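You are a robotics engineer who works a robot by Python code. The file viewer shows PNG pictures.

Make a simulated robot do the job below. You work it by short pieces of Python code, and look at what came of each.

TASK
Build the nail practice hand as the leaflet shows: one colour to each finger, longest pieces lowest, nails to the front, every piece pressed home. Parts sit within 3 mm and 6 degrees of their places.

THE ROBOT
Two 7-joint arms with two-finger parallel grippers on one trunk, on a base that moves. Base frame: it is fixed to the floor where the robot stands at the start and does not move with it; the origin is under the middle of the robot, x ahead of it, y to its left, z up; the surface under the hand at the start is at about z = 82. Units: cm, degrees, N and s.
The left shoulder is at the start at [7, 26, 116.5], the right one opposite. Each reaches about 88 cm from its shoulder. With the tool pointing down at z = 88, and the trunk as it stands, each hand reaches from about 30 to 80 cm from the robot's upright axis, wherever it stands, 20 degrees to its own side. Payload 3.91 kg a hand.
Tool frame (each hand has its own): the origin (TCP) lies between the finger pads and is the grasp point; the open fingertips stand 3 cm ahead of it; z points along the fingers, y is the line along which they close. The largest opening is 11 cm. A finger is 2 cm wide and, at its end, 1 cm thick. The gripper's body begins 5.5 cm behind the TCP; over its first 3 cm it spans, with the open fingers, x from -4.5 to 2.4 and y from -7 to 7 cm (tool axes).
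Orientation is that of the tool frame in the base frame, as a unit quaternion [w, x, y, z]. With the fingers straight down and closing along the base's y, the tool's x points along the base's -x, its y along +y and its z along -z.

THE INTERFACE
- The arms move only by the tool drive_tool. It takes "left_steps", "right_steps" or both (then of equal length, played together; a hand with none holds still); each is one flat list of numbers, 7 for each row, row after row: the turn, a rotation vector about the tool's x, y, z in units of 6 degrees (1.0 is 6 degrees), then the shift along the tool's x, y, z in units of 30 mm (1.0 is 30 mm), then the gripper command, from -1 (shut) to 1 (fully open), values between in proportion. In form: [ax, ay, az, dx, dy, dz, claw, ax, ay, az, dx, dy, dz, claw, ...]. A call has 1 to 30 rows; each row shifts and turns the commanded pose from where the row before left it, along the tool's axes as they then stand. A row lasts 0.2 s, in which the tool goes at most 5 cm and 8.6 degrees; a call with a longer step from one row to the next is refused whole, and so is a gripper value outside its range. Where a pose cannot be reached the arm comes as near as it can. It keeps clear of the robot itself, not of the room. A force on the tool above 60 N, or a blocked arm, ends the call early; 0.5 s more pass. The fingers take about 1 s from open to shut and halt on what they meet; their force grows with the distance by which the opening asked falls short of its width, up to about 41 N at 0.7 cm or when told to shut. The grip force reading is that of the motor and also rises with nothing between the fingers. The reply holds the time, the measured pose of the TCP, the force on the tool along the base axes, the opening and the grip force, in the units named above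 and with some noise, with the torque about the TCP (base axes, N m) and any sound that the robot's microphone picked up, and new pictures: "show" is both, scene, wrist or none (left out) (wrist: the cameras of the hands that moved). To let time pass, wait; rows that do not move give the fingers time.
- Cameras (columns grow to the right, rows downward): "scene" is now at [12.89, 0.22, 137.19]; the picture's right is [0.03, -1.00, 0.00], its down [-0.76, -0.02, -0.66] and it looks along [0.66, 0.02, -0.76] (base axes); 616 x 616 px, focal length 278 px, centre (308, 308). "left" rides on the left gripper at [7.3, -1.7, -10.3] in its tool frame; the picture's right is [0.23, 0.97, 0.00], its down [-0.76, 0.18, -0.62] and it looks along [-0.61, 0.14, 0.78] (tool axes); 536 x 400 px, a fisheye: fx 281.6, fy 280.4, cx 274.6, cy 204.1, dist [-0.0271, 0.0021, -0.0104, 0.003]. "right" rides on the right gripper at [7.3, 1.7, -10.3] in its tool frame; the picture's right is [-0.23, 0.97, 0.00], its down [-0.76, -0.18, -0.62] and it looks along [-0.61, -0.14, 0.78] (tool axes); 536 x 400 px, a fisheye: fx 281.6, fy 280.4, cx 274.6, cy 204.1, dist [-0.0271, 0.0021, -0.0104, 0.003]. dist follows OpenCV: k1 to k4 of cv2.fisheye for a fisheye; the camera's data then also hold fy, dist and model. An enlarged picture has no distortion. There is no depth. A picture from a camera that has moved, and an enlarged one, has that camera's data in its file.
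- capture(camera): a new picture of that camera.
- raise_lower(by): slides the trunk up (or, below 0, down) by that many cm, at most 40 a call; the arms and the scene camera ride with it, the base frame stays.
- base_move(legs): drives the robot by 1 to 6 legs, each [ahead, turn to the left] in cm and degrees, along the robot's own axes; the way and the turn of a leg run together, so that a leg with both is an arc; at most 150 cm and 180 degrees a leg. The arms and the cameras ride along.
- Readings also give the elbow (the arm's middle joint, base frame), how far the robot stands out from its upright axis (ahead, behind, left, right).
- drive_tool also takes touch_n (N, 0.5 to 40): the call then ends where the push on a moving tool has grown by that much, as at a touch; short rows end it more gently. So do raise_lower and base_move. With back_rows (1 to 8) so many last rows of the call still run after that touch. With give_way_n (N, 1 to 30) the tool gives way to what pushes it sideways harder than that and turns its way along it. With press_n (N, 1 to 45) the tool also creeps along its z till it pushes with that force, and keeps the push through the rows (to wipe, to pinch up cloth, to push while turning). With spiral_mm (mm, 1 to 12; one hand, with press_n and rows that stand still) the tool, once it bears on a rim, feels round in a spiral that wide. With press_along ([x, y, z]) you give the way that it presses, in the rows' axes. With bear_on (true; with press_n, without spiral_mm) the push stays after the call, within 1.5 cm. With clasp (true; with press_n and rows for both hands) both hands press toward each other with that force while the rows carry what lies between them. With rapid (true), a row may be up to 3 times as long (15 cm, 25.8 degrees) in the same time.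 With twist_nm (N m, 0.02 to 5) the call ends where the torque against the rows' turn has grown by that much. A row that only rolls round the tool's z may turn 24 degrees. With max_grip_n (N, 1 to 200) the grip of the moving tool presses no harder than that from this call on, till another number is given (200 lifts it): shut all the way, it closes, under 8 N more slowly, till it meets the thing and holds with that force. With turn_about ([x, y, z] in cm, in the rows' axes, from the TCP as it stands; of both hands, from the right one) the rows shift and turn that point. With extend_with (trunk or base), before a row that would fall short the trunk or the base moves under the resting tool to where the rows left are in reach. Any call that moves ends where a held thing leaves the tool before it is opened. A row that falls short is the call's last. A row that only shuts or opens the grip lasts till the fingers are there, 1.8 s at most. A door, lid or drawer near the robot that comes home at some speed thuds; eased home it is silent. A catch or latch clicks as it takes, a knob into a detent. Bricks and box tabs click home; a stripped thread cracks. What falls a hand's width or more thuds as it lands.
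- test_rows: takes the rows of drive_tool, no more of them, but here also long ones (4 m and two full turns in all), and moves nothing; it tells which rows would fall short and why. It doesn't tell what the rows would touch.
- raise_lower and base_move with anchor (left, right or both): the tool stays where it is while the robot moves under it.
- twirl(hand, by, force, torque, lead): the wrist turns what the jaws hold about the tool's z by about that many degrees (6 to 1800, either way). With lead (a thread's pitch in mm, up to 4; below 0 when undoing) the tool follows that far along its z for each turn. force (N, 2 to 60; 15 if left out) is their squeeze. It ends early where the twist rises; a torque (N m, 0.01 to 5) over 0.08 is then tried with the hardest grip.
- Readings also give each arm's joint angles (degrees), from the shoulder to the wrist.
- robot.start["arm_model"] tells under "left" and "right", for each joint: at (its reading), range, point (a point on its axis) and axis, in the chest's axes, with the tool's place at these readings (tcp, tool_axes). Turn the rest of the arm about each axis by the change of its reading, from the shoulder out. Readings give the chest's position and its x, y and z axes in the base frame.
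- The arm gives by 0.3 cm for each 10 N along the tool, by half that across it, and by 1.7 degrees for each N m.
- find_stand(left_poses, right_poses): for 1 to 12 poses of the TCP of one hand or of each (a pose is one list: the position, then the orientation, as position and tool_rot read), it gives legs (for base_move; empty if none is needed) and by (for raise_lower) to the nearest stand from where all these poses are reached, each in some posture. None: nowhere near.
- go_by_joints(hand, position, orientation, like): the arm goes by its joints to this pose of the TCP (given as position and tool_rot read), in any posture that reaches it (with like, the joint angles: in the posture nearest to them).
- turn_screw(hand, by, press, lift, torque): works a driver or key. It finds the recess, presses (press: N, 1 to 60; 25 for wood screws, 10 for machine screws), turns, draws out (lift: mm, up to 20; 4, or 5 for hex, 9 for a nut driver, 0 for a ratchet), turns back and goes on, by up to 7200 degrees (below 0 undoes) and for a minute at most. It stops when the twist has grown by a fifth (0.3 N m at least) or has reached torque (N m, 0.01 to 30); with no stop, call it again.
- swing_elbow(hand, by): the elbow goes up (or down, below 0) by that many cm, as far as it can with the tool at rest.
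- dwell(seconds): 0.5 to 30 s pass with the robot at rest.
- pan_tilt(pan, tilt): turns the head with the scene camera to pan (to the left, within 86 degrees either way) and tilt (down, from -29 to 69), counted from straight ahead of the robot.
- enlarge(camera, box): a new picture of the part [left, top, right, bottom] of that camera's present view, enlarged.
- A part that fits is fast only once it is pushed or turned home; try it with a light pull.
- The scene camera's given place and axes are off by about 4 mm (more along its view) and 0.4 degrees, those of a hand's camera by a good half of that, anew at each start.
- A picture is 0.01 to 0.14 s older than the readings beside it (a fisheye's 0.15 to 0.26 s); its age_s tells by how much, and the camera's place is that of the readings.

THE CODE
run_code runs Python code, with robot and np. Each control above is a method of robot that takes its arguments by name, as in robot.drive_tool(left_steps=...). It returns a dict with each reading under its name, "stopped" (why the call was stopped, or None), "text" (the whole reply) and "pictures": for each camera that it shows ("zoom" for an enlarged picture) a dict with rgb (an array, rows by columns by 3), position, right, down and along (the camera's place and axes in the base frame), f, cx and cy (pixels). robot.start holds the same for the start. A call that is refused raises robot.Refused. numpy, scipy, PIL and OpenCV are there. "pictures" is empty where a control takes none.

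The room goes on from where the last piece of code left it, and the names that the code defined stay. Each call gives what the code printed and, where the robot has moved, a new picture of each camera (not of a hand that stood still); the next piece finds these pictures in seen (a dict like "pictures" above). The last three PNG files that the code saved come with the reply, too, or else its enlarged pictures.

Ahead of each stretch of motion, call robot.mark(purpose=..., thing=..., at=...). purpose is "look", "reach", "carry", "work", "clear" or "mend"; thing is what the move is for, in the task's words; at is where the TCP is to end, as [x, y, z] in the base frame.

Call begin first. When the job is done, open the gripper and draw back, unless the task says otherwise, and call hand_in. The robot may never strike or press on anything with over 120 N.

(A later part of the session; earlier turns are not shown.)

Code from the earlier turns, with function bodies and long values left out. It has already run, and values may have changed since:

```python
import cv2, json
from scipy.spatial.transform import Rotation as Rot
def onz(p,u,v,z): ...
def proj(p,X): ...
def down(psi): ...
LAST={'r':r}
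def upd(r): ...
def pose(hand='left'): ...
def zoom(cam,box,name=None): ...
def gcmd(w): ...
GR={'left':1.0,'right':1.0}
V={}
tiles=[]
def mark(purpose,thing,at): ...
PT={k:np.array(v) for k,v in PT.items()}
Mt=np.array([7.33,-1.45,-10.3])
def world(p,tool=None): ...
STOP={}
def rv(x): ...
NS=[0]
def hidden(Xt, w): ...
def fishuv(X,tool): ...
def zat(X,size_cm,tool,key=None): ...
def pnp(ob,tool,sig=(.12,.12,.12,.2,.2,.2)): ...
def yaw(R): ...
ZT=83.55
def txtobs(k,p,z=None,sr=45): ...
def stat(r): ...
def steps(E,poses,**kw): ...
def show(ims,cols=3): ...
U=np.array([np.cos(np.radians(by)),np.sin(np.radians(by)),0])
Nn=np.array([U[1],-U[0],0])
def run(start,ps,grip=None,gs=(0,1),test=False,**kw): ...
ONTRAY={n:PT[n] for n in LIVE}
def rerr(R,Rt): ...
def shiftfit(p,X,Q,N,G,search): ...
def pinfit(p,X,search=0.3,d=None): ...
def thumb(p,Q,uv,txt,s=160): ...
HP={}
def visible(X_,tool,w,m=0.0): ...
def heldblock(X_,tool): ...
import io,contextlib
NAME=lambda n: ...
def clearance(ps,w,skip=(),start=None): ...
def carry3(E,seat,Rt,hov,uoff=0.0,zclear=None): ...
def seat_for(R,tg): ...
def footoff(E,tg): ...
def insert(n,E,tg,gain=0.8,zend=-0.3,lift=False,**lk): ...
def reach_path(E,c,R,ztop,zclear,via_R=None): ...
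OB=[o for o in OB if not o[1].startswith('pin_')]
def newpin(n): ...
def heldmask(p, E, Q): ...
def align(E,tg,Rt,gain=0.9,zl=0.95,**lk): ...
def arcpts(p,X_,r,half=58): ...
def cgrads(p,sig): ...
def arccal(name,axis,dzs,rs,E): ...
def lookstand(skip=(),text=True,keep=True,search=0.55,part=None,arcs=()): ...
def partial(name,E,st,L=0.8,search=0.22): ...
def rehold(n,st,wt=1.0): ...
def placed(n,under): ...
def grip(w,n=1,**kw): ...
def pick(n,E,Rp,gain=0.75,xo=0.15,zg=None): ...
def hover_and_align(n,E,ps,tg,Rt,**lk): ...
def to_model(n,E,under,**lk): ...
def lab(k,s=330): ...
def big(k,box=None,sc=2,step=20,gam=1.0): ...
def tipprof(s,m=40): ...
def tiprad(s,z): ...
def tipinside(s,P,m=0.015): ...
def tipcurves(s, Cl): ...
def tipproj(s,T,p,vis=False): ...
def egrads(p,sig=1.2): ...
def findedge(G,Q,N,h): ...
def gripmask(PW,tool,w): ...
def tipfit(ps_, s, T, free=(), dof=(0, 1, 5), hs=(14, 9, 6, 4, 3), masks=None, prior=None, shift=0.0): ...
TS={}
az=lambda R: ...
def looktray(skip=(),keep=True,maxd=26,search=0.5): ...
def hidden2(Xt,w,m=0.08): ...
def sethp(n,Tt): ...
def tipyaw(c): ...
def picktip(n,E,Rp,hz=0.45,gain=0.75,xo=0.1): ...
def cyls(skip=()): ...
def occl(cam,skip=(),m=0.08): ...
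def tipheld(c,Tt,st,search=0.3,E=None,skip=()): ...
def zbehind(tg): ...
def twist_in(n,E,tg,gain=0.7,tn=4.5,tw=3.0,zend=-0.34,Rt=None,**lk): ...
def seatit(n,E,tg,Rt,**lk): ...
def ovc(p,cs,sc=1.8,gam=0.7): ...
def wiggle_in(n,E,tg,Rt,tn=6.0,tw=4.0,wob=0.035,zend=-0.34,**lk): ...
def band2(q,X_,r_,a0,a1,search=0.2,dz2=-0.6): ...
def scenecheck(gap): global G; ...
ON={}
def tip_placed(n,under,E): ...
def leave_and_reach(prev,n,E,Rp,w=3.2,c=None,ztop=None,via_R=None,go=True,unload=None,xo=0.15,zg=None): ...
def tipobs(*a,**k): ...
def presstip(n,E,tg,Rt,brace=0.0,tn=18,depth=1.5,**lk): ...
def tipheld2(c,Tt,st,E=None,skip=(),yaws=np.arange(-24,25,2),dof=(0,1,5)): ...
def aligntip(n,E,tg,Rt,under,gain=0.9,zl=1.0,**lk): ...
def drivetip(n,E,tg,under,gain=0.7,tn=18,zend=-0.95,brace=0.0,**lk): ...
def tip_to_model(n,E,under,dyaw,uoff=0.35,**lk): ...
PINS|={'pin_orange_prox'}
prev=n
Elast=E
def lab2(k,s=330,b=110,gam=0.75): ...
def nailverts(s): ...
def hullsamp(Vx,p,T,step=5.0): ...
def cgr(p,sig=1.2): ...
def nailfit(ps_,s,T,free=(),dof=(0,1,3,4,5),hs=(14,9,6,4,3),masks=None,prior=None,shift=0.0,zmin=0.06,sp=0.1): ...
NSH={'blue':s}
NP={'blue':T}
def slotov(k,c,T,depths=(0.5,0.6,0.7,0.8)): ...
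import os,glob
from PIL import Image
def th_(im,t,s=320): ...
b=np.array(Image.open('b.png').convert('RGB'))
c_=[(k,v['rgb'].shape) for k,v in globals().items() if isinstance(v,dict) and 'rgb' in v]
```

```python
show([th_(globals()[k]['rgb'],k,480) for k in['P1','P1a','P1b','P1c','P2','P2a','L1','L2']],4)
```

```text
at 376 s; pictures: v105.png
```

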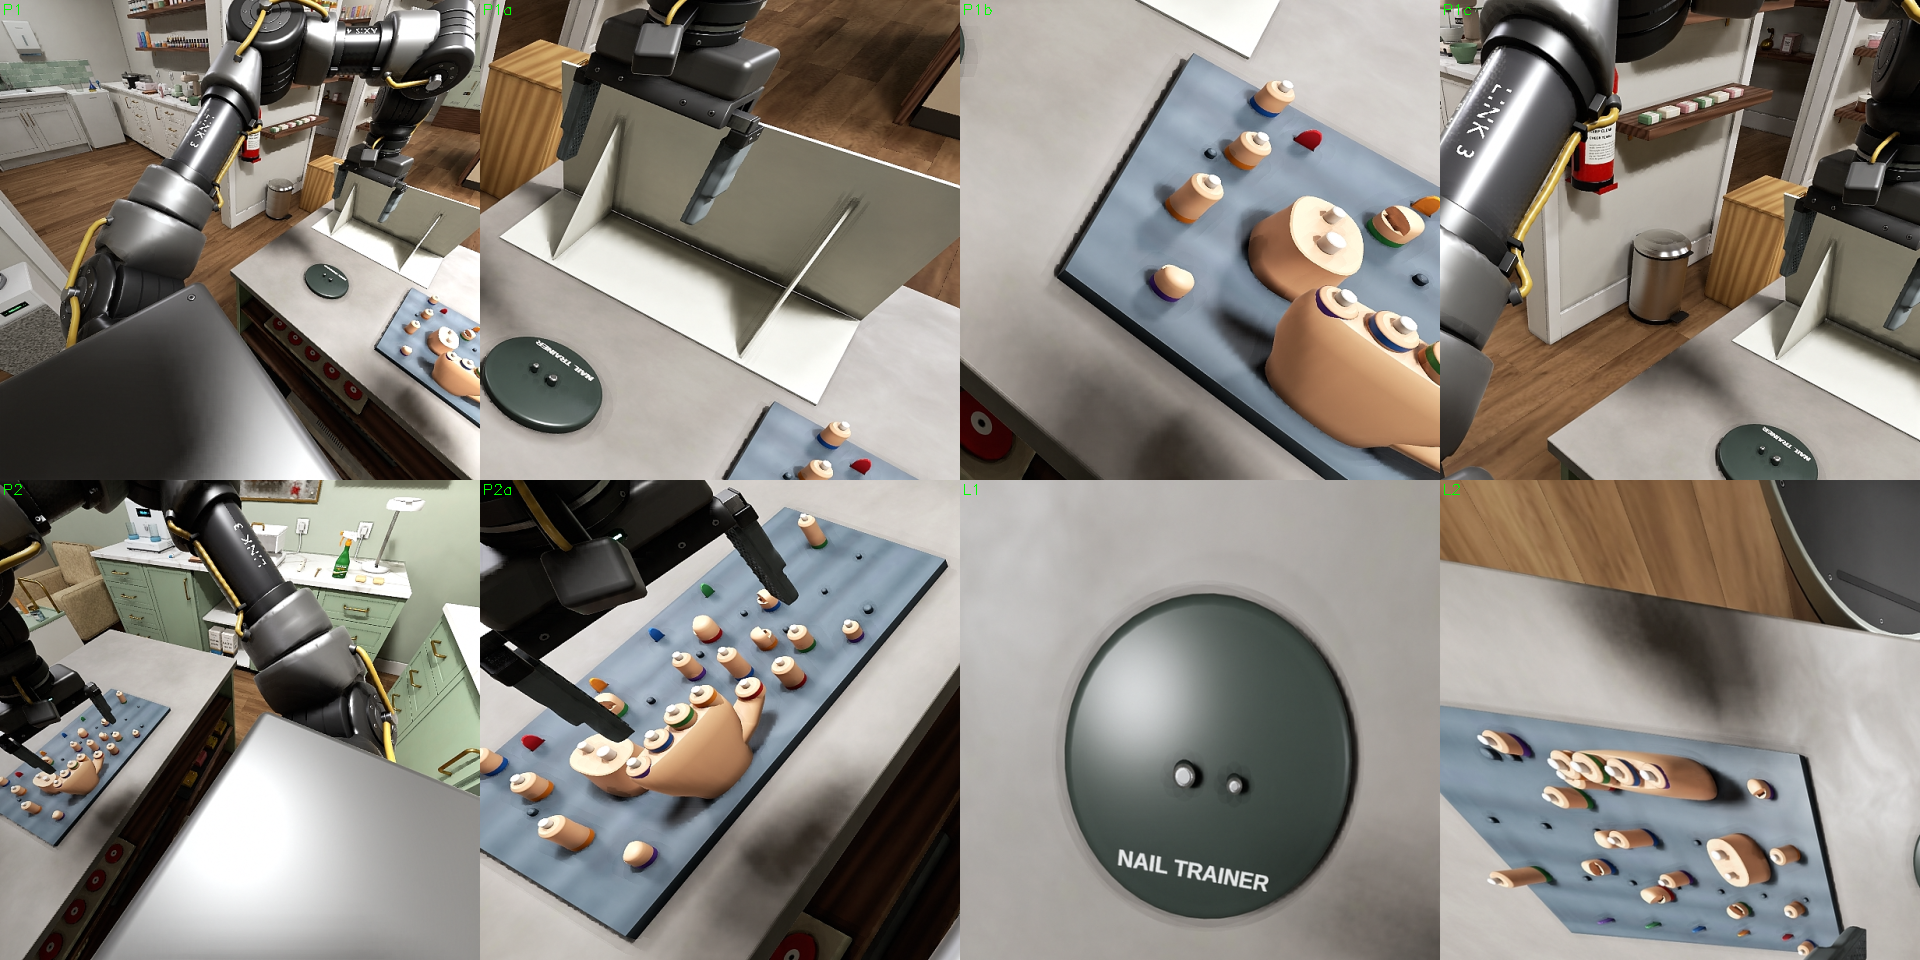

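```python
tl=list(tiles.values()) if isinstance(tiles,dict) else tiles
show([th_(t['rgb'],str(i),480) for i,t in enumerate(tl)],4)
```

```text
at 376 s; pictures: v106.png
```

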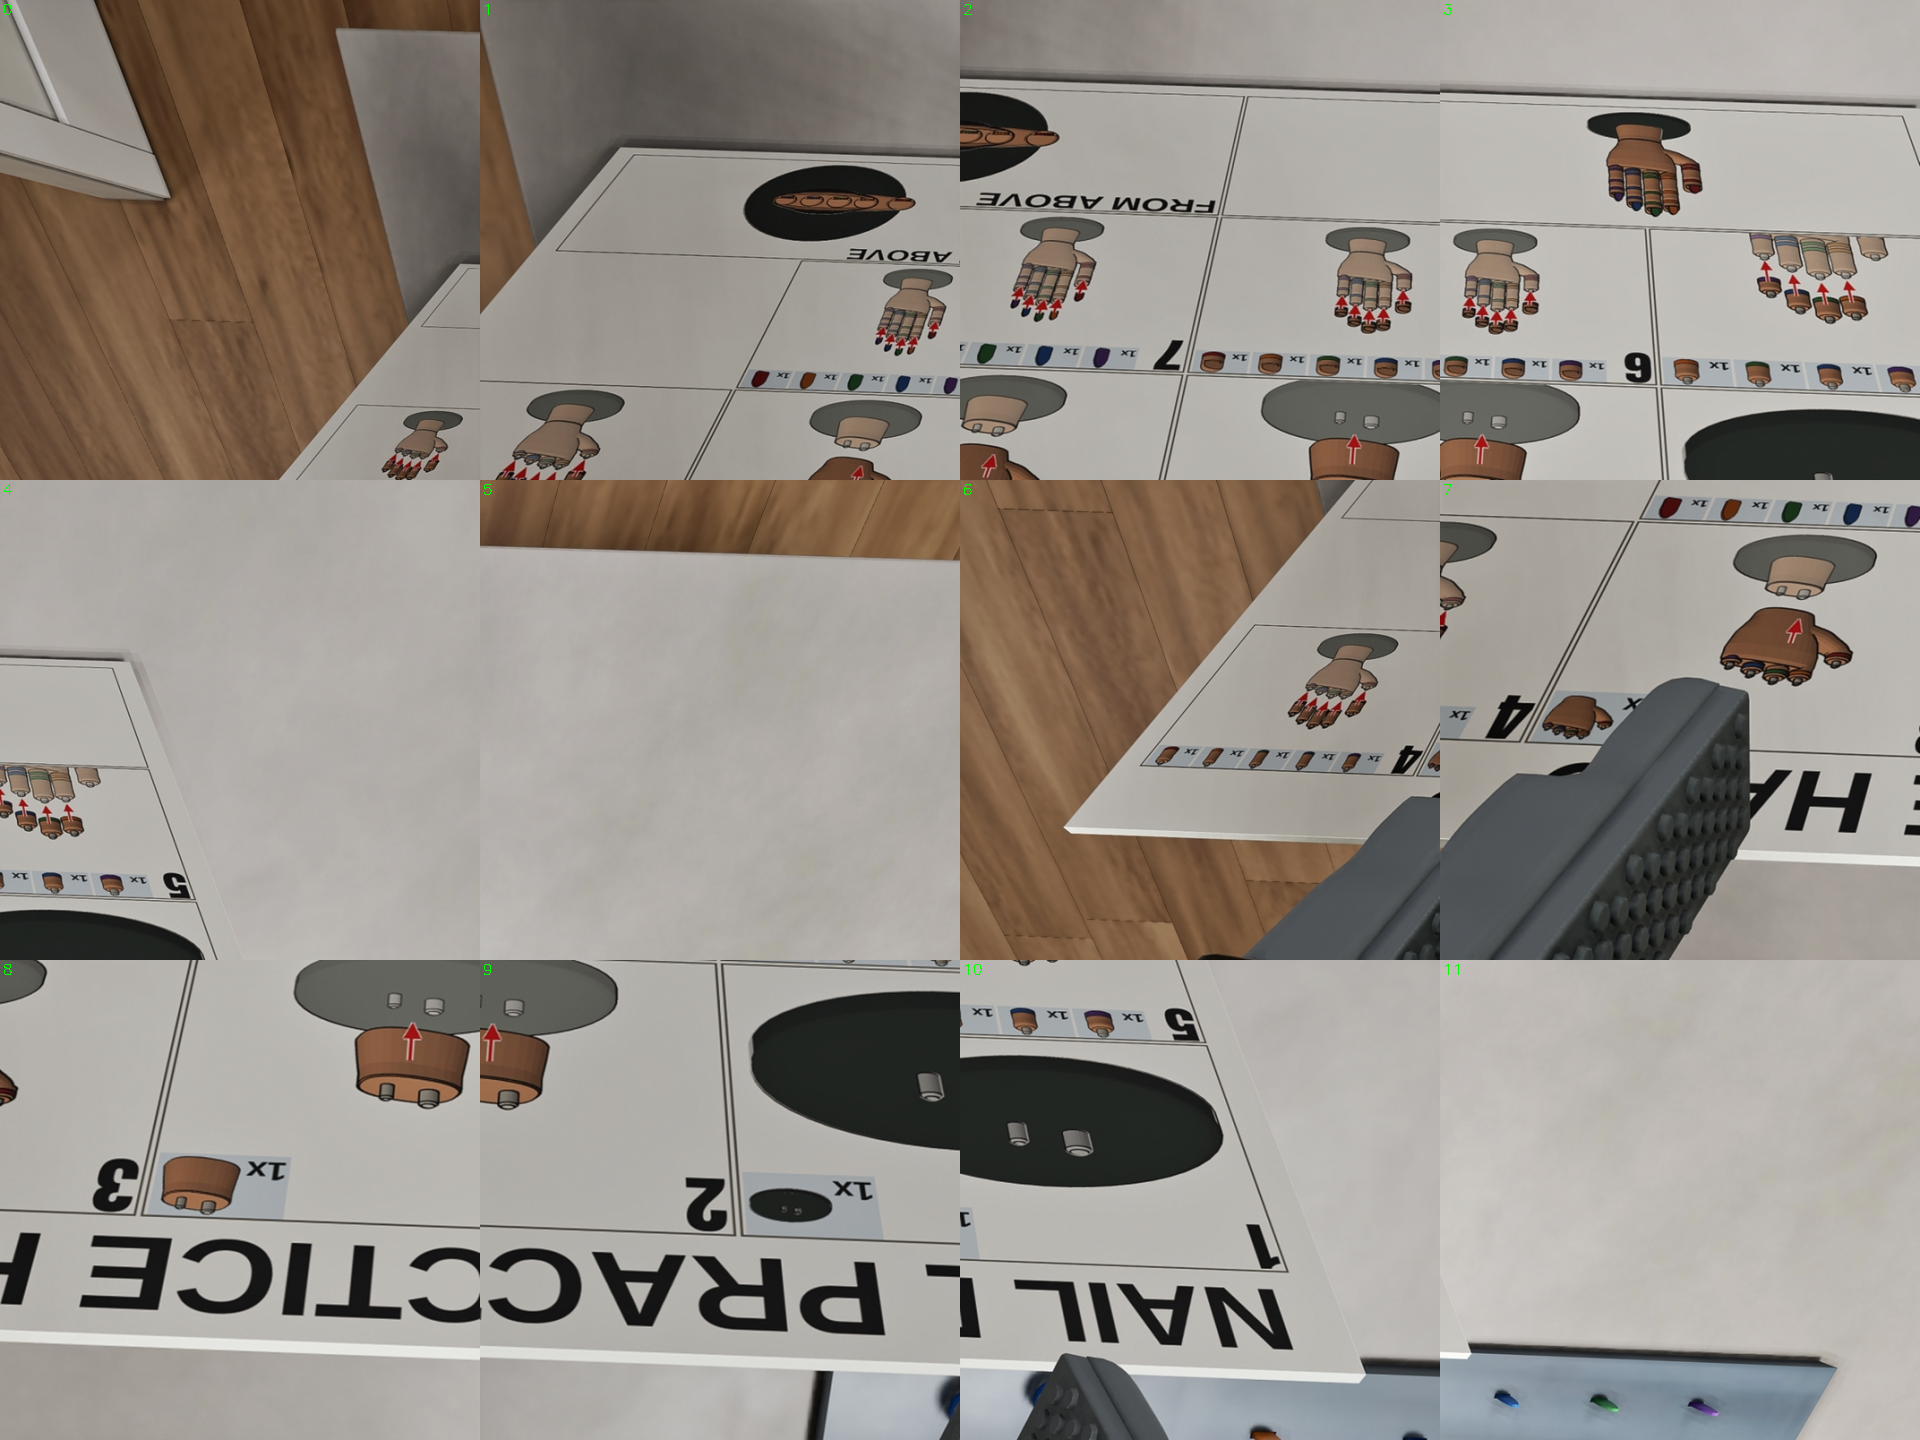

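```python
for c in NSH: NSH[c]['zb']=0.5
NSH['red'].update(w=0.588,w2=0.475,w3=0.253)
def nailobs(c,T,E,st,w,search=0.45,dof=(0,1),mg=None):
    s=NSH[c]; k=st+'_N_'+c; zat(T[0]+[0,0,0.9],3.4,E,k); V[k]['stop']=st; p=world(V[k],E)
    mk=lambda PW: np.array([not (hidden2(X_,w,mg) if mg else hidden(X_,w)) for X_ in (PW-E[0])@E[1]])
    Vx=nailverts(s); I,J,F,N=hullsamp(Vx,p,T,6); PL=Vx[I]*(1-F)+Vx[J]*F; PW=PL@T[1].T+T[0]; M=(PL[:,2]>0.06)&mk(PW)
    if M.mean()<0.45: return None
    X_=T[0]+T[1]@[0,0,1.2]; uv,sc,_=shiftfit(p,X_,proj(p,PW[M])-0.5,N[M],cgr(p,2.0),search); T1=(onz(p,uv[0]+.5,uv[1]+.5,X_[2])-T[1]@[0,0,1.2],T[1])
    _,T2,ims,es,_=nailfit([p],s,T1,dof=dof,hs=(6,4,3),masks=[mk])
    if es[0] is None: return None
    uv=proj(p,T2[0]+T2[1]@[0,0,1.2])[0]-0.5; im=cv2.resize(ims[0],(300,300),interpolation=cv2.INTER_AREA); cv2.putText(im,'%s %s'%(c,es[0]),(2,14),0,0.5,(0,255,0),1)
    return (k,'N_'+c,uv[0],uv[1]),T2,im,es[0]
NOBS={}
def looktray(skip=(),keep=True,maxd=28,search=0.5,near=None):
    NS[0]+=1; st='T%02d'%NS[0]; tool=pose('left'); w=LAST['r']['left_gripper_width']; ob=[]; ims=[]; cam=tool[0]+tool[1]@Mt; sg=(.1,.1,.1,.15,.15,.15)
    def usable(n,X_,me): return me not in skip and visible(X_,tool,w) and visible(X_-[0,0,0.5],tool,w) and np.linalg.norm(X_-cam)<maxd and not heldblock(X_,tool)
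    for c in NP:
        n=c+'_nail'
        if n not in ONTRAY or n in skip or not (c==near or usable(n,PT['N_'+c],n)): continue
        o=nailobs(c,NP[c],tool,st,w,search,mg=0.12 if c==near else None)
        if o: ob.append(o[0]); ims.append(o[2]); NOBS[c]=o[0]
    E=pnp(ob,tool,sig=sg)[0] if len(ob)>=1 else tool; n1=len(ob)
    for n in sorted(PINS):
        if not usable(n,PT[n],n): continue
        k=st+'_'+n; p=zat(PT[n],3.2,tool,k); p['stop']=st
        uv,s,Q=pinfit(world(p,E),PT[n],0.2 if n1>=2 else 0.3); ob.append((k,n,uv[0],uv[1])); ims.append(thumb(p,Q,uv,n,150))
    E,x,res=pnp(ob,tool,sig=sg) if ob else (tool,np.zeros(6),[])
    print(st,'corr',x,'n',len(ob),{o[1]:round(float(e),3) for o,e in zip(ob,res)}); STOP[st]=E
    if keep: OB.extend([o for o,e in zip(ob,res) if e<0.1])
    return E,st,ims
def nailR(c): return down(az(NP[c][1])-90)
def to_nail(prev,c,E,xn,w0=2.8,w=1.4,unload=None,zup=None):
    n=c+'_nail'; Rp=nailR(c); top=NP[c][0]+NP[c][1]@[0,0,NSH[c]['H']]; q=top-Rp[:,0]*xn
    ps=reach_path(E,q,Rp,top[2]-0.1,zbehind(E[0]) if zup is None else zup); cl=clearance(ps,w0,start=E); print('clear',cl,clearance(ps[2:],max(w,w0)))
    if not run(E,ps,test=True) or cl[0]<0.05: return None,Rp
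    mark('clear',NAME(prev),E[0]+[0,0,5])
    if unload is None: r=grip(w0)
    else: r=upd(robot.drive_tool(left_steps=[0,0,0,*(E[1].T@np.array(unload)/3),GR['left'],0,0,0,0,0,0,gcmd(w0)])); GR['left']=gcmd(w0); stat(r)
    mark('reach',NAME(n),q+[0,0,2.4]); r=run(E,ps,grip=gcmd(w),gs=(0.35,0.7))
    if r['stopped'] or 'out of reach' in r['text']: return None,Rp
    E,st,ims=looktray(near=c); print('top in tool',E[1].T@(top-E[0]),rerr(E[1],Rp)); show(ims,7); return E,Rp
c='red'; n='red_nail'; xn=0.35
E2,Rp=to_nail(prev,c,Elast,xn)
```

```text
clear (0.54, 'purple_tip', 0) (0.97, 'red_nail', 15)
19 every row is in reach
grip None w 2.76 gf 0.0 F [-0.4, -0.3, 0.5] []
n 19 t 382.0 err [-0.12 -0.16 -0.09] [-0.12  0.56 -0.03] F [-0.2, -0.5, 0.0] w 1.41 q [67.4, 31.0, -112.2, 39.0, -53.3, 12.1, 26.2] cz 142.45 ["left joints allow a turn about the tool's z of: [220.0, -360.0]"]
T113 corr [-0.02 -0.01 -0.16  0.01 -0.05  0.  ] n 5 {'N_red': 0.008, 'pin0': 0.024, 'pin1': 0.006, 'pin3': 0.006, 'pin_orange_prox': 0.035}
top in tool [0.5  0.19 3.35] [-0.1   0.51 -0.03]
at 382 s; pictures: scene, left, v107.png
```

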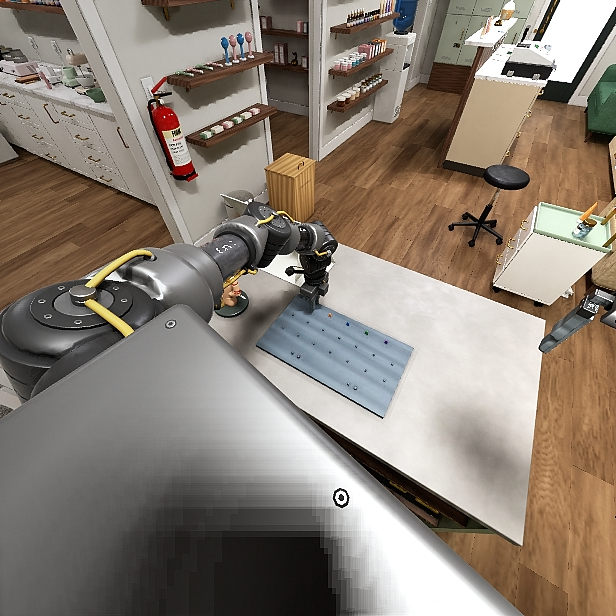

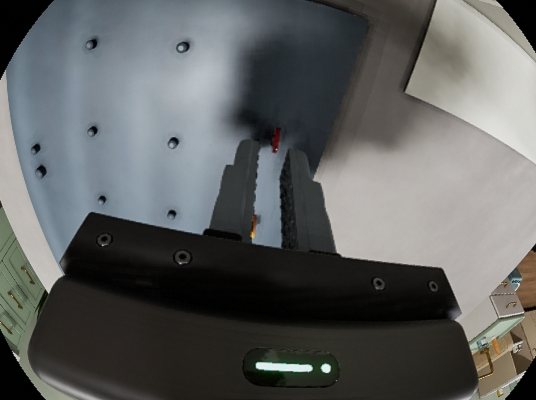

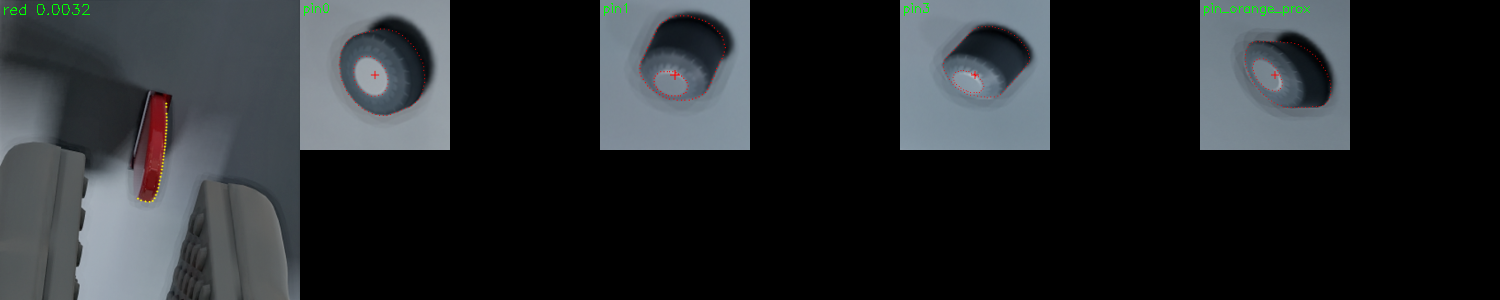

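```python
def apex(c): return NP[c][0]+NP[c][1]@[0,0,NSH[c]['H']]
def nail_down(c,E,Rp,xn,g,gain=0.85):
    tgt=apex(c)-Rp@[xn,0,3.016-g]; d=tgt-E[0]; dr=Rot.from_matrix(Rp@E[1].T).as_rotvec()
    ps=[(E[0]+np.r_[d[:2]*gain*f,d[2]*fz],Rot.from_rotvec(dr*f).as_matrix()@E[1]) for f,fz in((0.7,0.3),(1,0.7),(1,0.95),(1,1),(1,1),(1,1))]
    r=steps(E,ps); E,st,ims=looktray(near=c); a=E[1].T@(apex(c)-E[0]); print('top in tool',a,'grip length',round(3.016-a[2],2),rerr(E[1],Rp)); show(ims,7); return E
E=nail_down(c,E2,Rp,xn,0.44)
```

```text
stopped None pos [73.2, 0.28, 87.82] F [-0.5, 0.9, 0.6] [-0.01, 0.21, -0.09] T [0.03, 0.01, 0.02] w 1.41 gf 0.0 t 383.3 ["left joints allow a turn about the tool's z of: [220.0, -360.0]"]
T114 corr [-0.07 -0.08  0.03 -0.06  0.05  0.01] n 5 {'N_red': 0.004, 'pin0': 0.019, 'pin1': 0.006, 'pin3': 0.015, 'pin_orange_prox': 0.033}
top in tool [0.36 0.14 2.66] grip length 0.35 [-0.21 -0.29 -0.02]
at 383 s; pictures: scene, left, v108.png
```

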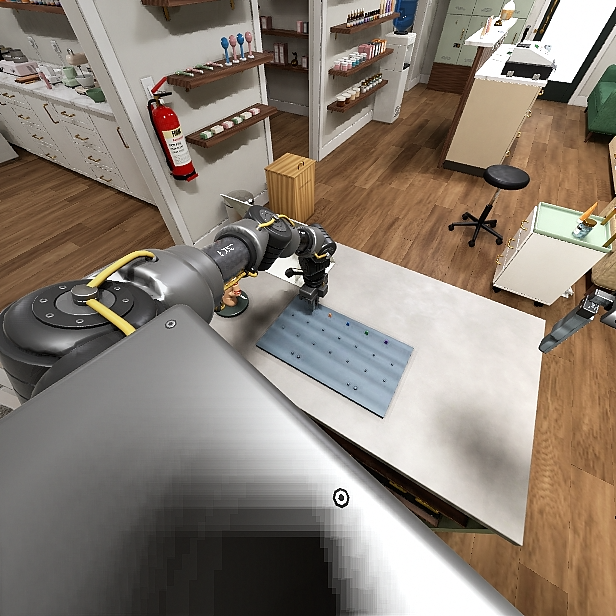

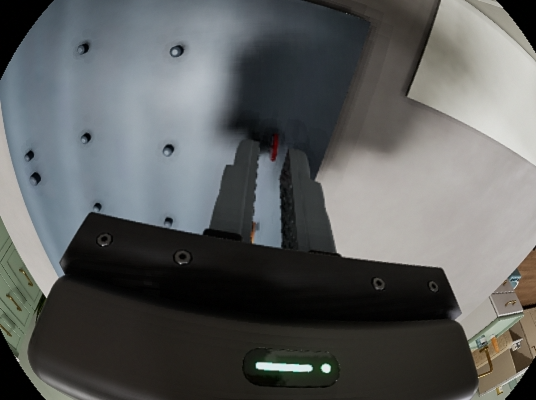

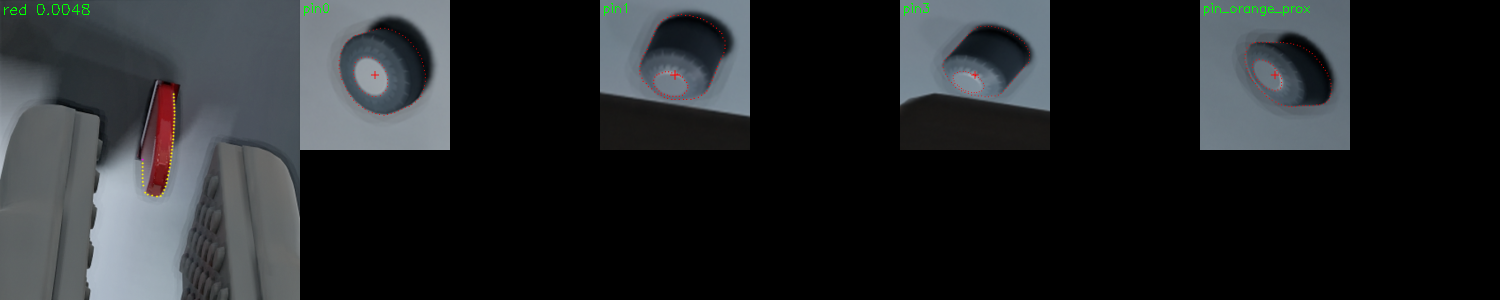

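```python
def nail_grip(c,E,g,force=20):
    a=E[1].T@(apex(c)-E[0]); d=np.array([0,a[1]*0.85,a[2]-(3.016-g)]); d[np.abs(d)<0.07]=0; g0=GR['left']
    rows=([0,0,0,*(d/3),g0]+[0,0,0,0,0,0,g0] if d.any() else [])+[0,0,0,0,0,0,-1]*3
    r=upd(robot.drive_tool(left_steps=rows,max_grip_n=force)); GR['left']=-1; stat(r); n=c+'_nail'
    HP.update(foot=np.array([a[0],0,5.0]),peg=np.array([a[0],0,2.5]),r=0.3); E,st,ims=looktray(skip=(n,)); a=E[1].T@(apex(c)-E[0]); print('top in tool',a,'grip length',round(3.016-a[2],2))
    Rn=E[1].T@NP[c][1]; tl=np.degrees(np.arctan2(-Rn[0,2],-Rn[2,2]))
    R_=rv([0,tl,0])@np.array([[0,1.,0],[1,0,0],[0,0,-1]]); T=(a*[1,0,1]-R_@[0,0,NSH[c]['H']],R_); print('in-plane tilt',tl,R_[:,2],Rn[:,2])
    setnail(n,T); del ONTRAY[n]; return E,st
def setnail(n,T):
    s=NSH[n.split('_')[0]]; HP.update(n=n,T=T,foot=T[0]-T[1][:,2]*s['zb'],peg=T[0]+T[1][:,2]*s['H'],ax=-T[1][:,2],r=s['w'])
def nailview(c,E,key,sc=1.8,extra=()):
    T=HP['T']; X_=E[0]+E[1]@(HP['foot']-[0,0,0.7]); p=world(zat(X_,3.0,E,key),E); Vx=nailverts(NSH[c])@T[1].T+T[0]; return ovc(p,[(Vx@E[1].T+E[0],(255,255,0))]+list(extra),sc)
E,st=nail_grip(c,E,0.48); show([nailview(c,E,st+'_h')],1)
```

```text
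stopped None pos [73.22, 0.31, 87.77] F [0.1, 0.2, 0.4] [0.11, 0.17, 0.28] T [0.07, 0.0, 0.0] w 0.17 gf 21.3 t 385.4 ["left joints allow a turn about the tool's z of: [220.0, -360.0]"]
T115 corr [ 0.   -0.07 -0.01 -0.09  0.05  0.04] n 4 {'pin0': 0.017, 'pin1': 0.011, 'pin3': 0.021, 'pin_orange_prox': 0.042}
top in tool [0.33 0.05 2.57] grip length 0.44
in-plane tilt 0.24844556628390727 [-0.  0. -1.] [-0.    0.01 -1.  ]
at 385 s; pictures: scene, left, v109.png
```

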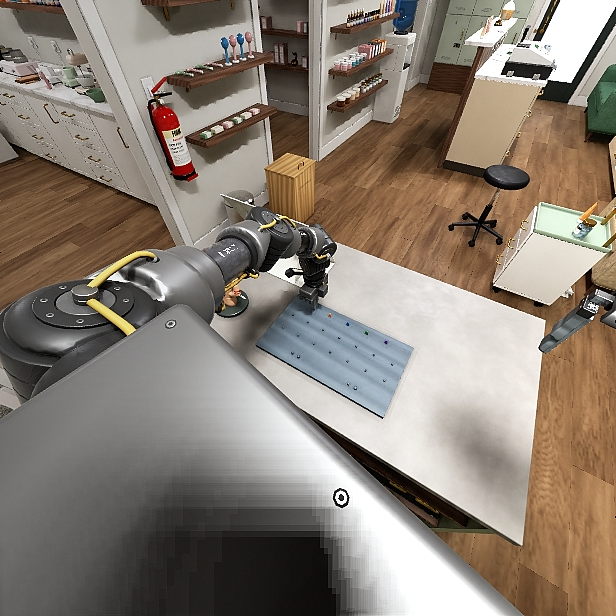

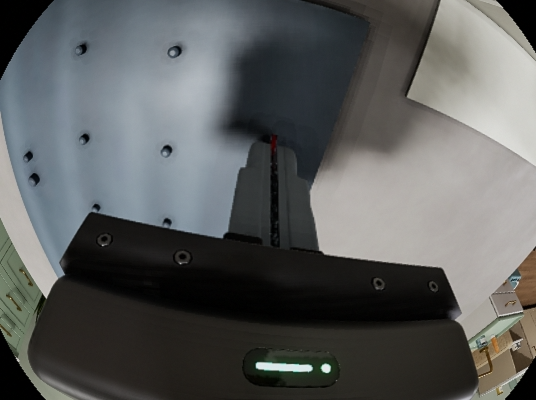

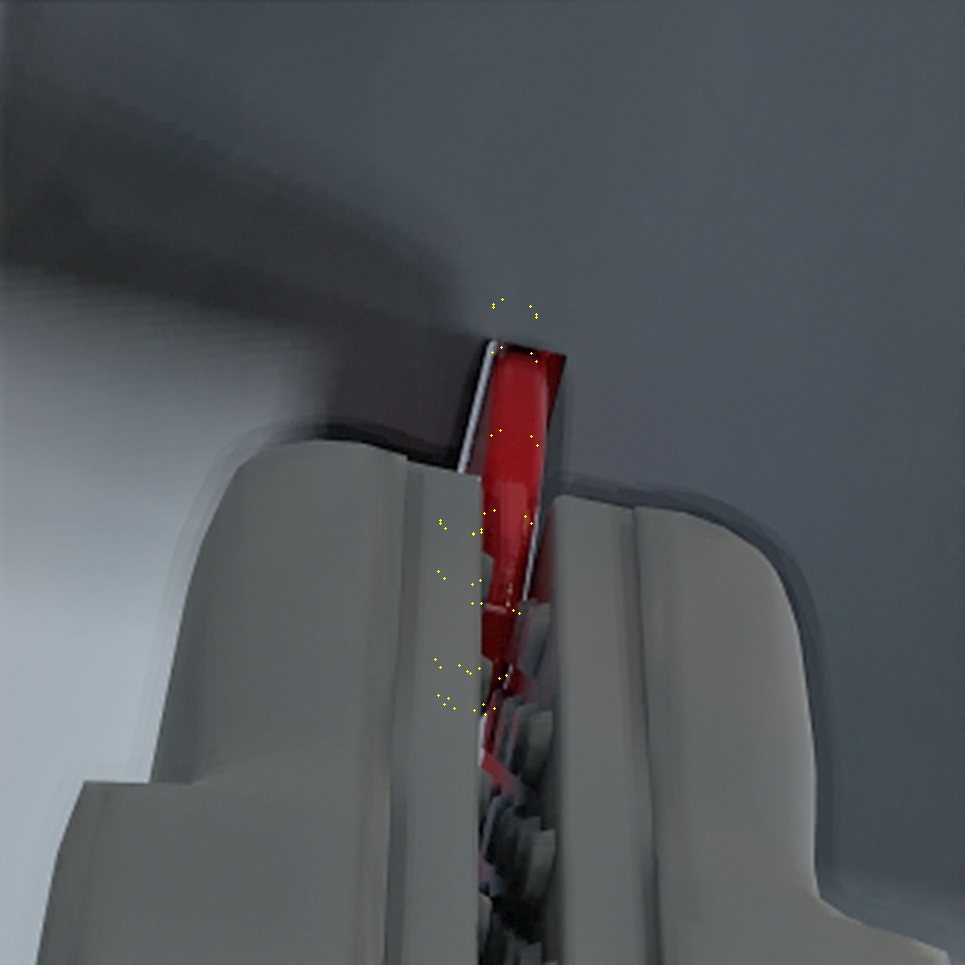

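```python
for c_ in ON: PT['M_'+c_]=ON[c_][0]+[0,0,1.6]
def nailocc(E,m=0.06):
    if not HP or 'nail' not in HP.get('n',''): return lambda PW: np.ones(len(PW),bool)
    s=NSH[HP['n'].split('_')[0]]; T=HP['T']; cam=(Mt-T[0])@T[1]
    def f(PW):
        P=((PW-E[0])@E[1]-T[0])@T[1]; S_=P[:,None]+(cam-P)[:,None]*np.linspace(0,0.45,200)[None,:,None]
        return ~((abs(S_[...,0])<0.1+m)&(abs(S_[...,1])<s['w']+m)&(S_[...,2]>-s['zb']-m)&(S_[...,2]<s['H'])).any(1)
    return f
def modelmask(c,E,w):
    cam=E[0]+E[1]@Mt; f1=occl(cam,skip=(c+'_tip',)); f2=nailocc(E)
    return lambda PW,Q=None,K=None: np.array([not hidden3(X_,w) for X_ in (PW-E[0])@E[1]])&f1(PW)&f2(PW)
def hidden3(Xt,w,m=0.07):
    P=Mt+np.linspace(0,1,200)[:,None]*(Xt-Mt); ay=np.abs(P[:,1])
    return bool((((np.abs(P[:,0])<1.0+m)&(ay>w/2-m)&(ay<w/2+np.where(P[:,2]>0.8,1.15,2.2)+m)&(P[:,2]<3+m)&(P[:,2]>-6))|((P[:,0]<2.1)&(ay<7.3)&(P[:,2]<-5.2))).any())
def modelobs(c,E,st,w,search=0.4,dof=(0,1,5),T=None,key=None):
    T=T or ON[c]; s=TS[c]; k=key or st+'_M_'+c; uv=fishuv(T[0]+[0,0,1.8],E)[0]
    if not(10<uv[0]<526 and 10<uv[1]<250): return None
    if not key: zat(T[0]+[0,0,1.6],3.8,E,k); V[k]['stop']=st
    p=world(V[k],E); mk=modelmask(c,E,w); Q,N,M,K,PW=tipproj(s,T,p,True); M&=mk(PW)
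    if M.sum()<35: return None
    X_=T[0]+[0,0,1.6]
    if search: uv,sc,_=shiftfit(p,X_,Q[M],N[M],egrads(p,2.0),search); T=(onz(p,uv[0]+.5,uv[1]+.5,X_[2])-[0,0,1.6],T[1])
    _,T2,ims,es,_=tipfit([p],s,T,dof=dof,hs=(6,4,3,3),masks=[mk]); uv=proj(p,T2[0]+[0,0,1.6])[0]-0.5
    if es[0] is None: return None
    cv2.putText(ims[0],'%s %.1f %s'%(c,az(T2[1]),es[0]),(2,14),0,0.5,(0,255,0),1); return (k,'M_'+c,uv[0],uv[1]),T2,ims[0],es[0]
def lookmodel(text=True,only=None):
    NS[0]+=1; st='T%02d'%NS[0]; tool=pose('left'); w=LAST['r']['left_gripper_width']; ob=[]; ims={}; sg=(.1,.1,.1,.15,.15,.15); fits={}
    for c in only or ON:
        o=modelobs(c,tool,st,w)
        if o: ob.append(o[0]); ims[c]=o[2]; fits[c]=o
    if text:
        k=st+'_text'; zat([60.8,26.6,ZT],9.5,tool,k)['stop']=st
        with contextlib.redirect_stdout(io.StringIO()): ob+=txtobs(k,world(V[k]))
    E,x,res=pnp(ob,tool,sig=sg) if ob else (tool,np.zeros(6),[])
    print(st,'corr',x,{o[1]:round(float(e),3) for o,e in zip(ob,res)}); STOP[st]=E; return E,st,ims,fits
def slotpose(c,T=None):
    T=T or ON[c]; s=TS[c]; return T[0]+T[1]@[s['d']+s['st']/2,0,s['hL']],T[1]
def nailseat(c,T=None,yaw_=None):
    o,R=slotpose(c,T); R=R@HP['T'][1].T; return o-R@HP['T'][0],R
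def nailoff(c,E,T=None):
    o,R=slotpose(c,T); return R.T@(E[0]+E[1]@HP['foot']-o)
def carry_nail(c,E,fwd=0.55,gap=1.0,uoff=0.0,test=False):
    seat,Rt=nailseat(c); HP['dyaw']=(yaw(Rt)-yaw(E[1])+180)%360-180; E1=(E[0]+[0,0,0.75],E[1])
    ps=[(E[0]+[0,0,0.25],E[1]),E1]+carry3(E1,seat+Nn*fwd,Rt,gap+0.5,uoff,zbehind(ON[c][0])); w=LAST['r']['left_gripper_width']
    r0=HP['r']; HP['r']=0.15; cl=clearance(ps,w,start=E); print('clear',cl,clearance(ps,w,start=E,skip=(c+'_tip',))); HP['r']=r0
    if not run(E,ps,test=True) or test: return None
    mark('carry',NAME(c+'_nail'),seat); r=run(E,ps); return r
print(Nn,U)
carry_nail(c,E,test=True)
```

```text
[1.   0.06 0.  ] [-0.06  1.    0.  ]
clear (-0.02, 'red_tip', 18) (1.25, 'orange_tip', 12)
19 every row is in reach
at 385 s; pictures: scene
```

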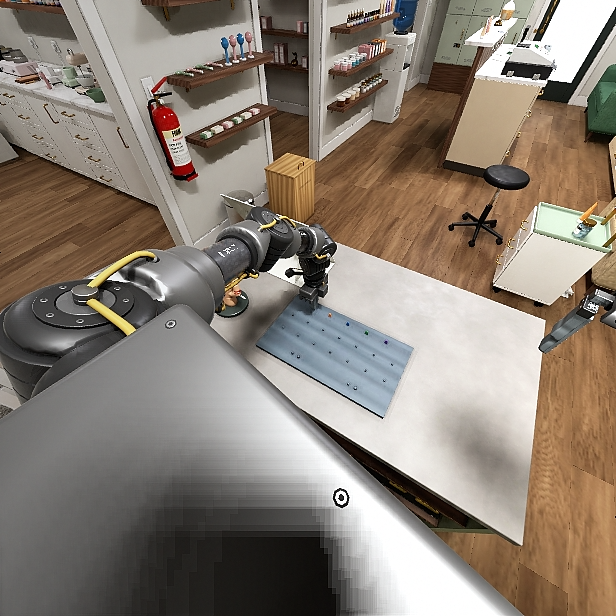

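```python
r=carry_nail(c,E); E,st,ims,fits=lookmodel(); print('off',nailoff(c,E)); show([nailview(c,E,st+'_h',1.0)]+list(ims.values()),3)
```

```text
clear (-0.02, 'red_tip', 18) (1.25, 'orange_tip', 12)
19 every row is in reach
n 19 t 389.3 err [-0.01 -0.11  0.07] [0.25 0.01 0.31] F [-0.4, 0.4, 0.0] w 0.17 q [84.2, 73.9, -108.6, 77.1, -66.0, 3.6, 10.3] cz 143.16 ["left joints allow a turn about the tool's z of: [190.0, -160.0]"]
T116 corr [ 0.05 -0.03  0.03  0.11 -0.04 -0.03] {'M_orange': 0.009, 'M_green': 0.009, 'txtN': 0.005, 'txtT': 0.003, 'txtR': 0.003}
off [ 0.58 -0.11  1.1 ]
at 389 s; pictures: scene, left, v110.png
```

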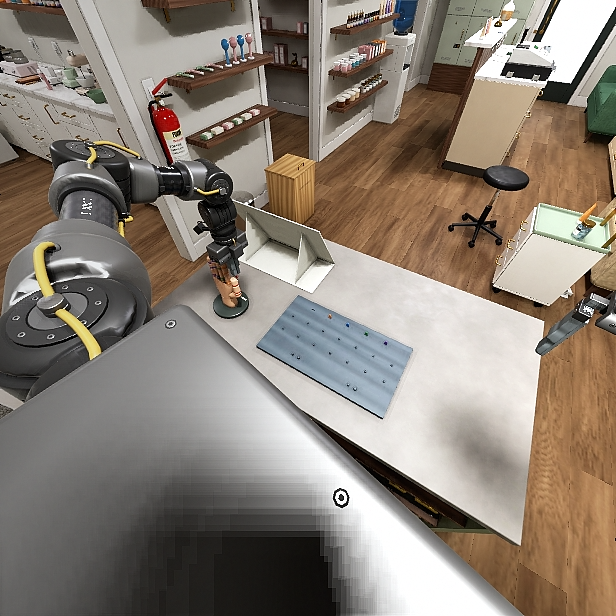

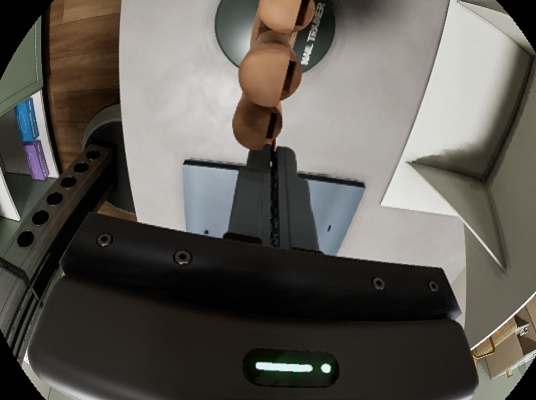

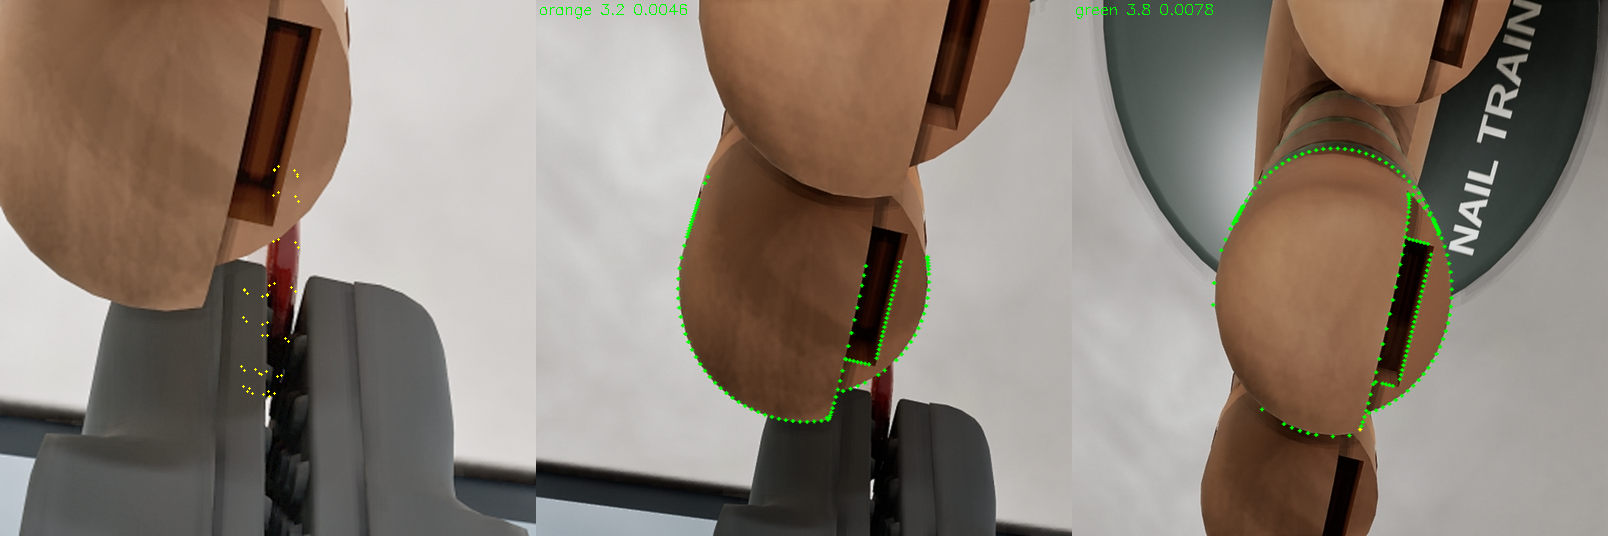

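```python
def sceneview(c,E,half=7,fit=True):
    o=slotpose(c)[0]+[0,0,0.6]; u=proj(seen['scene'],o)[0]+[1.5,1.3]; pS=zoom('scene',[u[0]-half,u[1]-half,u[0]+half,u[1]+half]); q=dict(pS); q['cx']+=26*pS['f']/4443; q['cy']+=22*pS['f']/4443
    return q
q=sceneview(c,E); s=TS[c]; Q,N,M,K,PW=tipproj(s,ON[c],q,True); G=egrads(q,3.0)
X_=ON[c][0]+[0,0,1.6]; Mk=M&np.isin(K,['band','dome','side','ledge']); uv_,sc,_=shiftfit(q,X_,Q[Mk],N[Mk],G,0.4); d=uv_+.5-proj(q,X_)[0]; print(d,sc,q['f']); q['cx']+=d[0]; q['cy']+=d[1]
T=HP['T']; Vw=(nailverts(NSH[c])@T[1].T+T[0])@E[1].T+E[0]
show([ovc(q,[(PW[M],(0,255,0)),(Vw,(0,0,255))],2,1.0)],1)
```

```text
[ 2.83 -3.5 ] 0.8464170435071494 4443.1
at 389 s; pictures: v111.png
```

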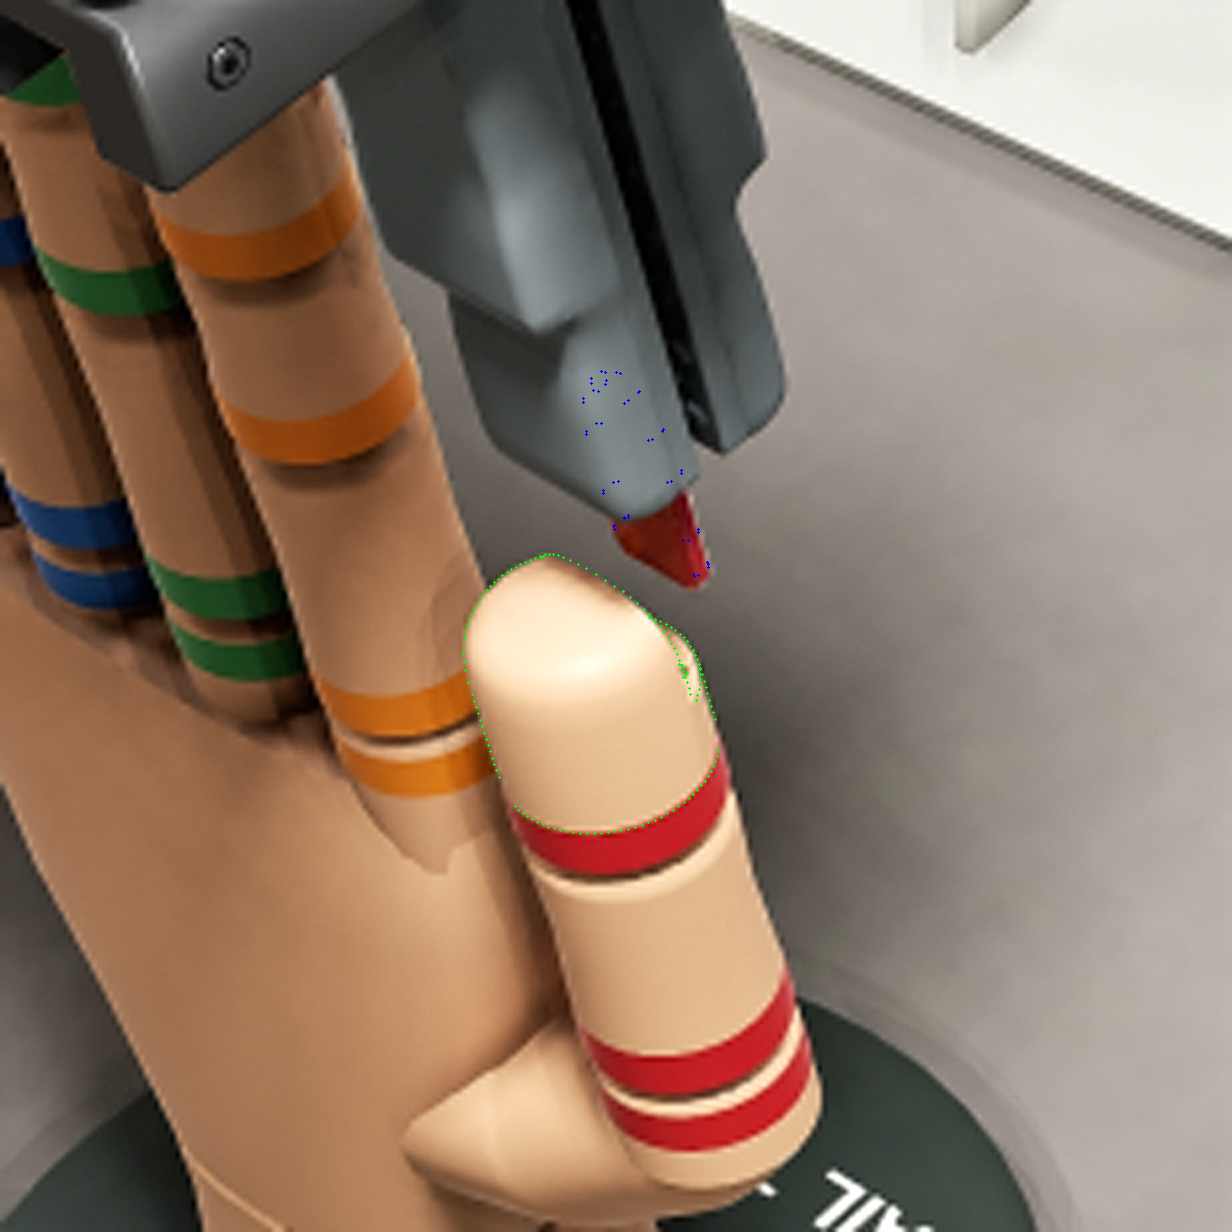

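```python
def fingerocc(cam,E,w,m=0.1):
    def f(PW):
        P=(PW-E[0])@E[1]; c_=(cam-E[0])@E[1]; d=c_-P; d/=np.linalg.norm(d,axis=1)[:,None]; S_=P[:,None]+d[:,None]*np.linspace(0,7,140)[None,:,None]
        return ~((abs(S_[...,0])<1+m)&(abs(S_[...,1])<w/2+1.1+m)&(S_[...,2]<3+m)).any(1)
    return f
Tw=(E[0]+E[1]@T[0],E[1]@T[1]); mk=fingerocc(q['position'],E,0.2)
def crop(im,q,X_,h,sc): 
    u=np.round(proj(q,X_)[0]).astype(int); return cv2.resize(im[u[1]-h:u[1]+h,u[0]-h:u[0]+h],None,fx=sc,fy=sc,interpolation=cv2.INTER_CUBIC)
outs=[crop(q['rgb'],q,E[0]+E[1]@HP['foot'],45,7)]
for cb,hb in((0.0,0.0),(0.08,0.1),(0.12,0.2)):
    s0=dict(NSH[c]); s0.update(zb=0.66,cb=cb,hb=hb)
    s1,T1,ims_,es,_=nailfit([q],s0,Tw,free=['zb'],dof=(1,),hs=(14,10,8,6,6),masks=[mk],zmin=-9,sp=1.0); print(cb,hb,s1['zb'],(T1[0]-Tw[0])@Tw[1],es); outs.append(crop(ims_[0],q,E[0]+E[1]@HP['foot'],45,7))
show(outs,3)
```

```text
0.0 0.0 0.7652883587491335 [-0.    0.05  0.  ] [0.0038]
0.08 0.1 0.7950041446974138 [-0.    0.05  0.  ] [0.0038]
0.12 0.2 0.7962614310691865 [0.   0.05 0.  ] [0.0026]
at 389 s; pictures: v112.png
```

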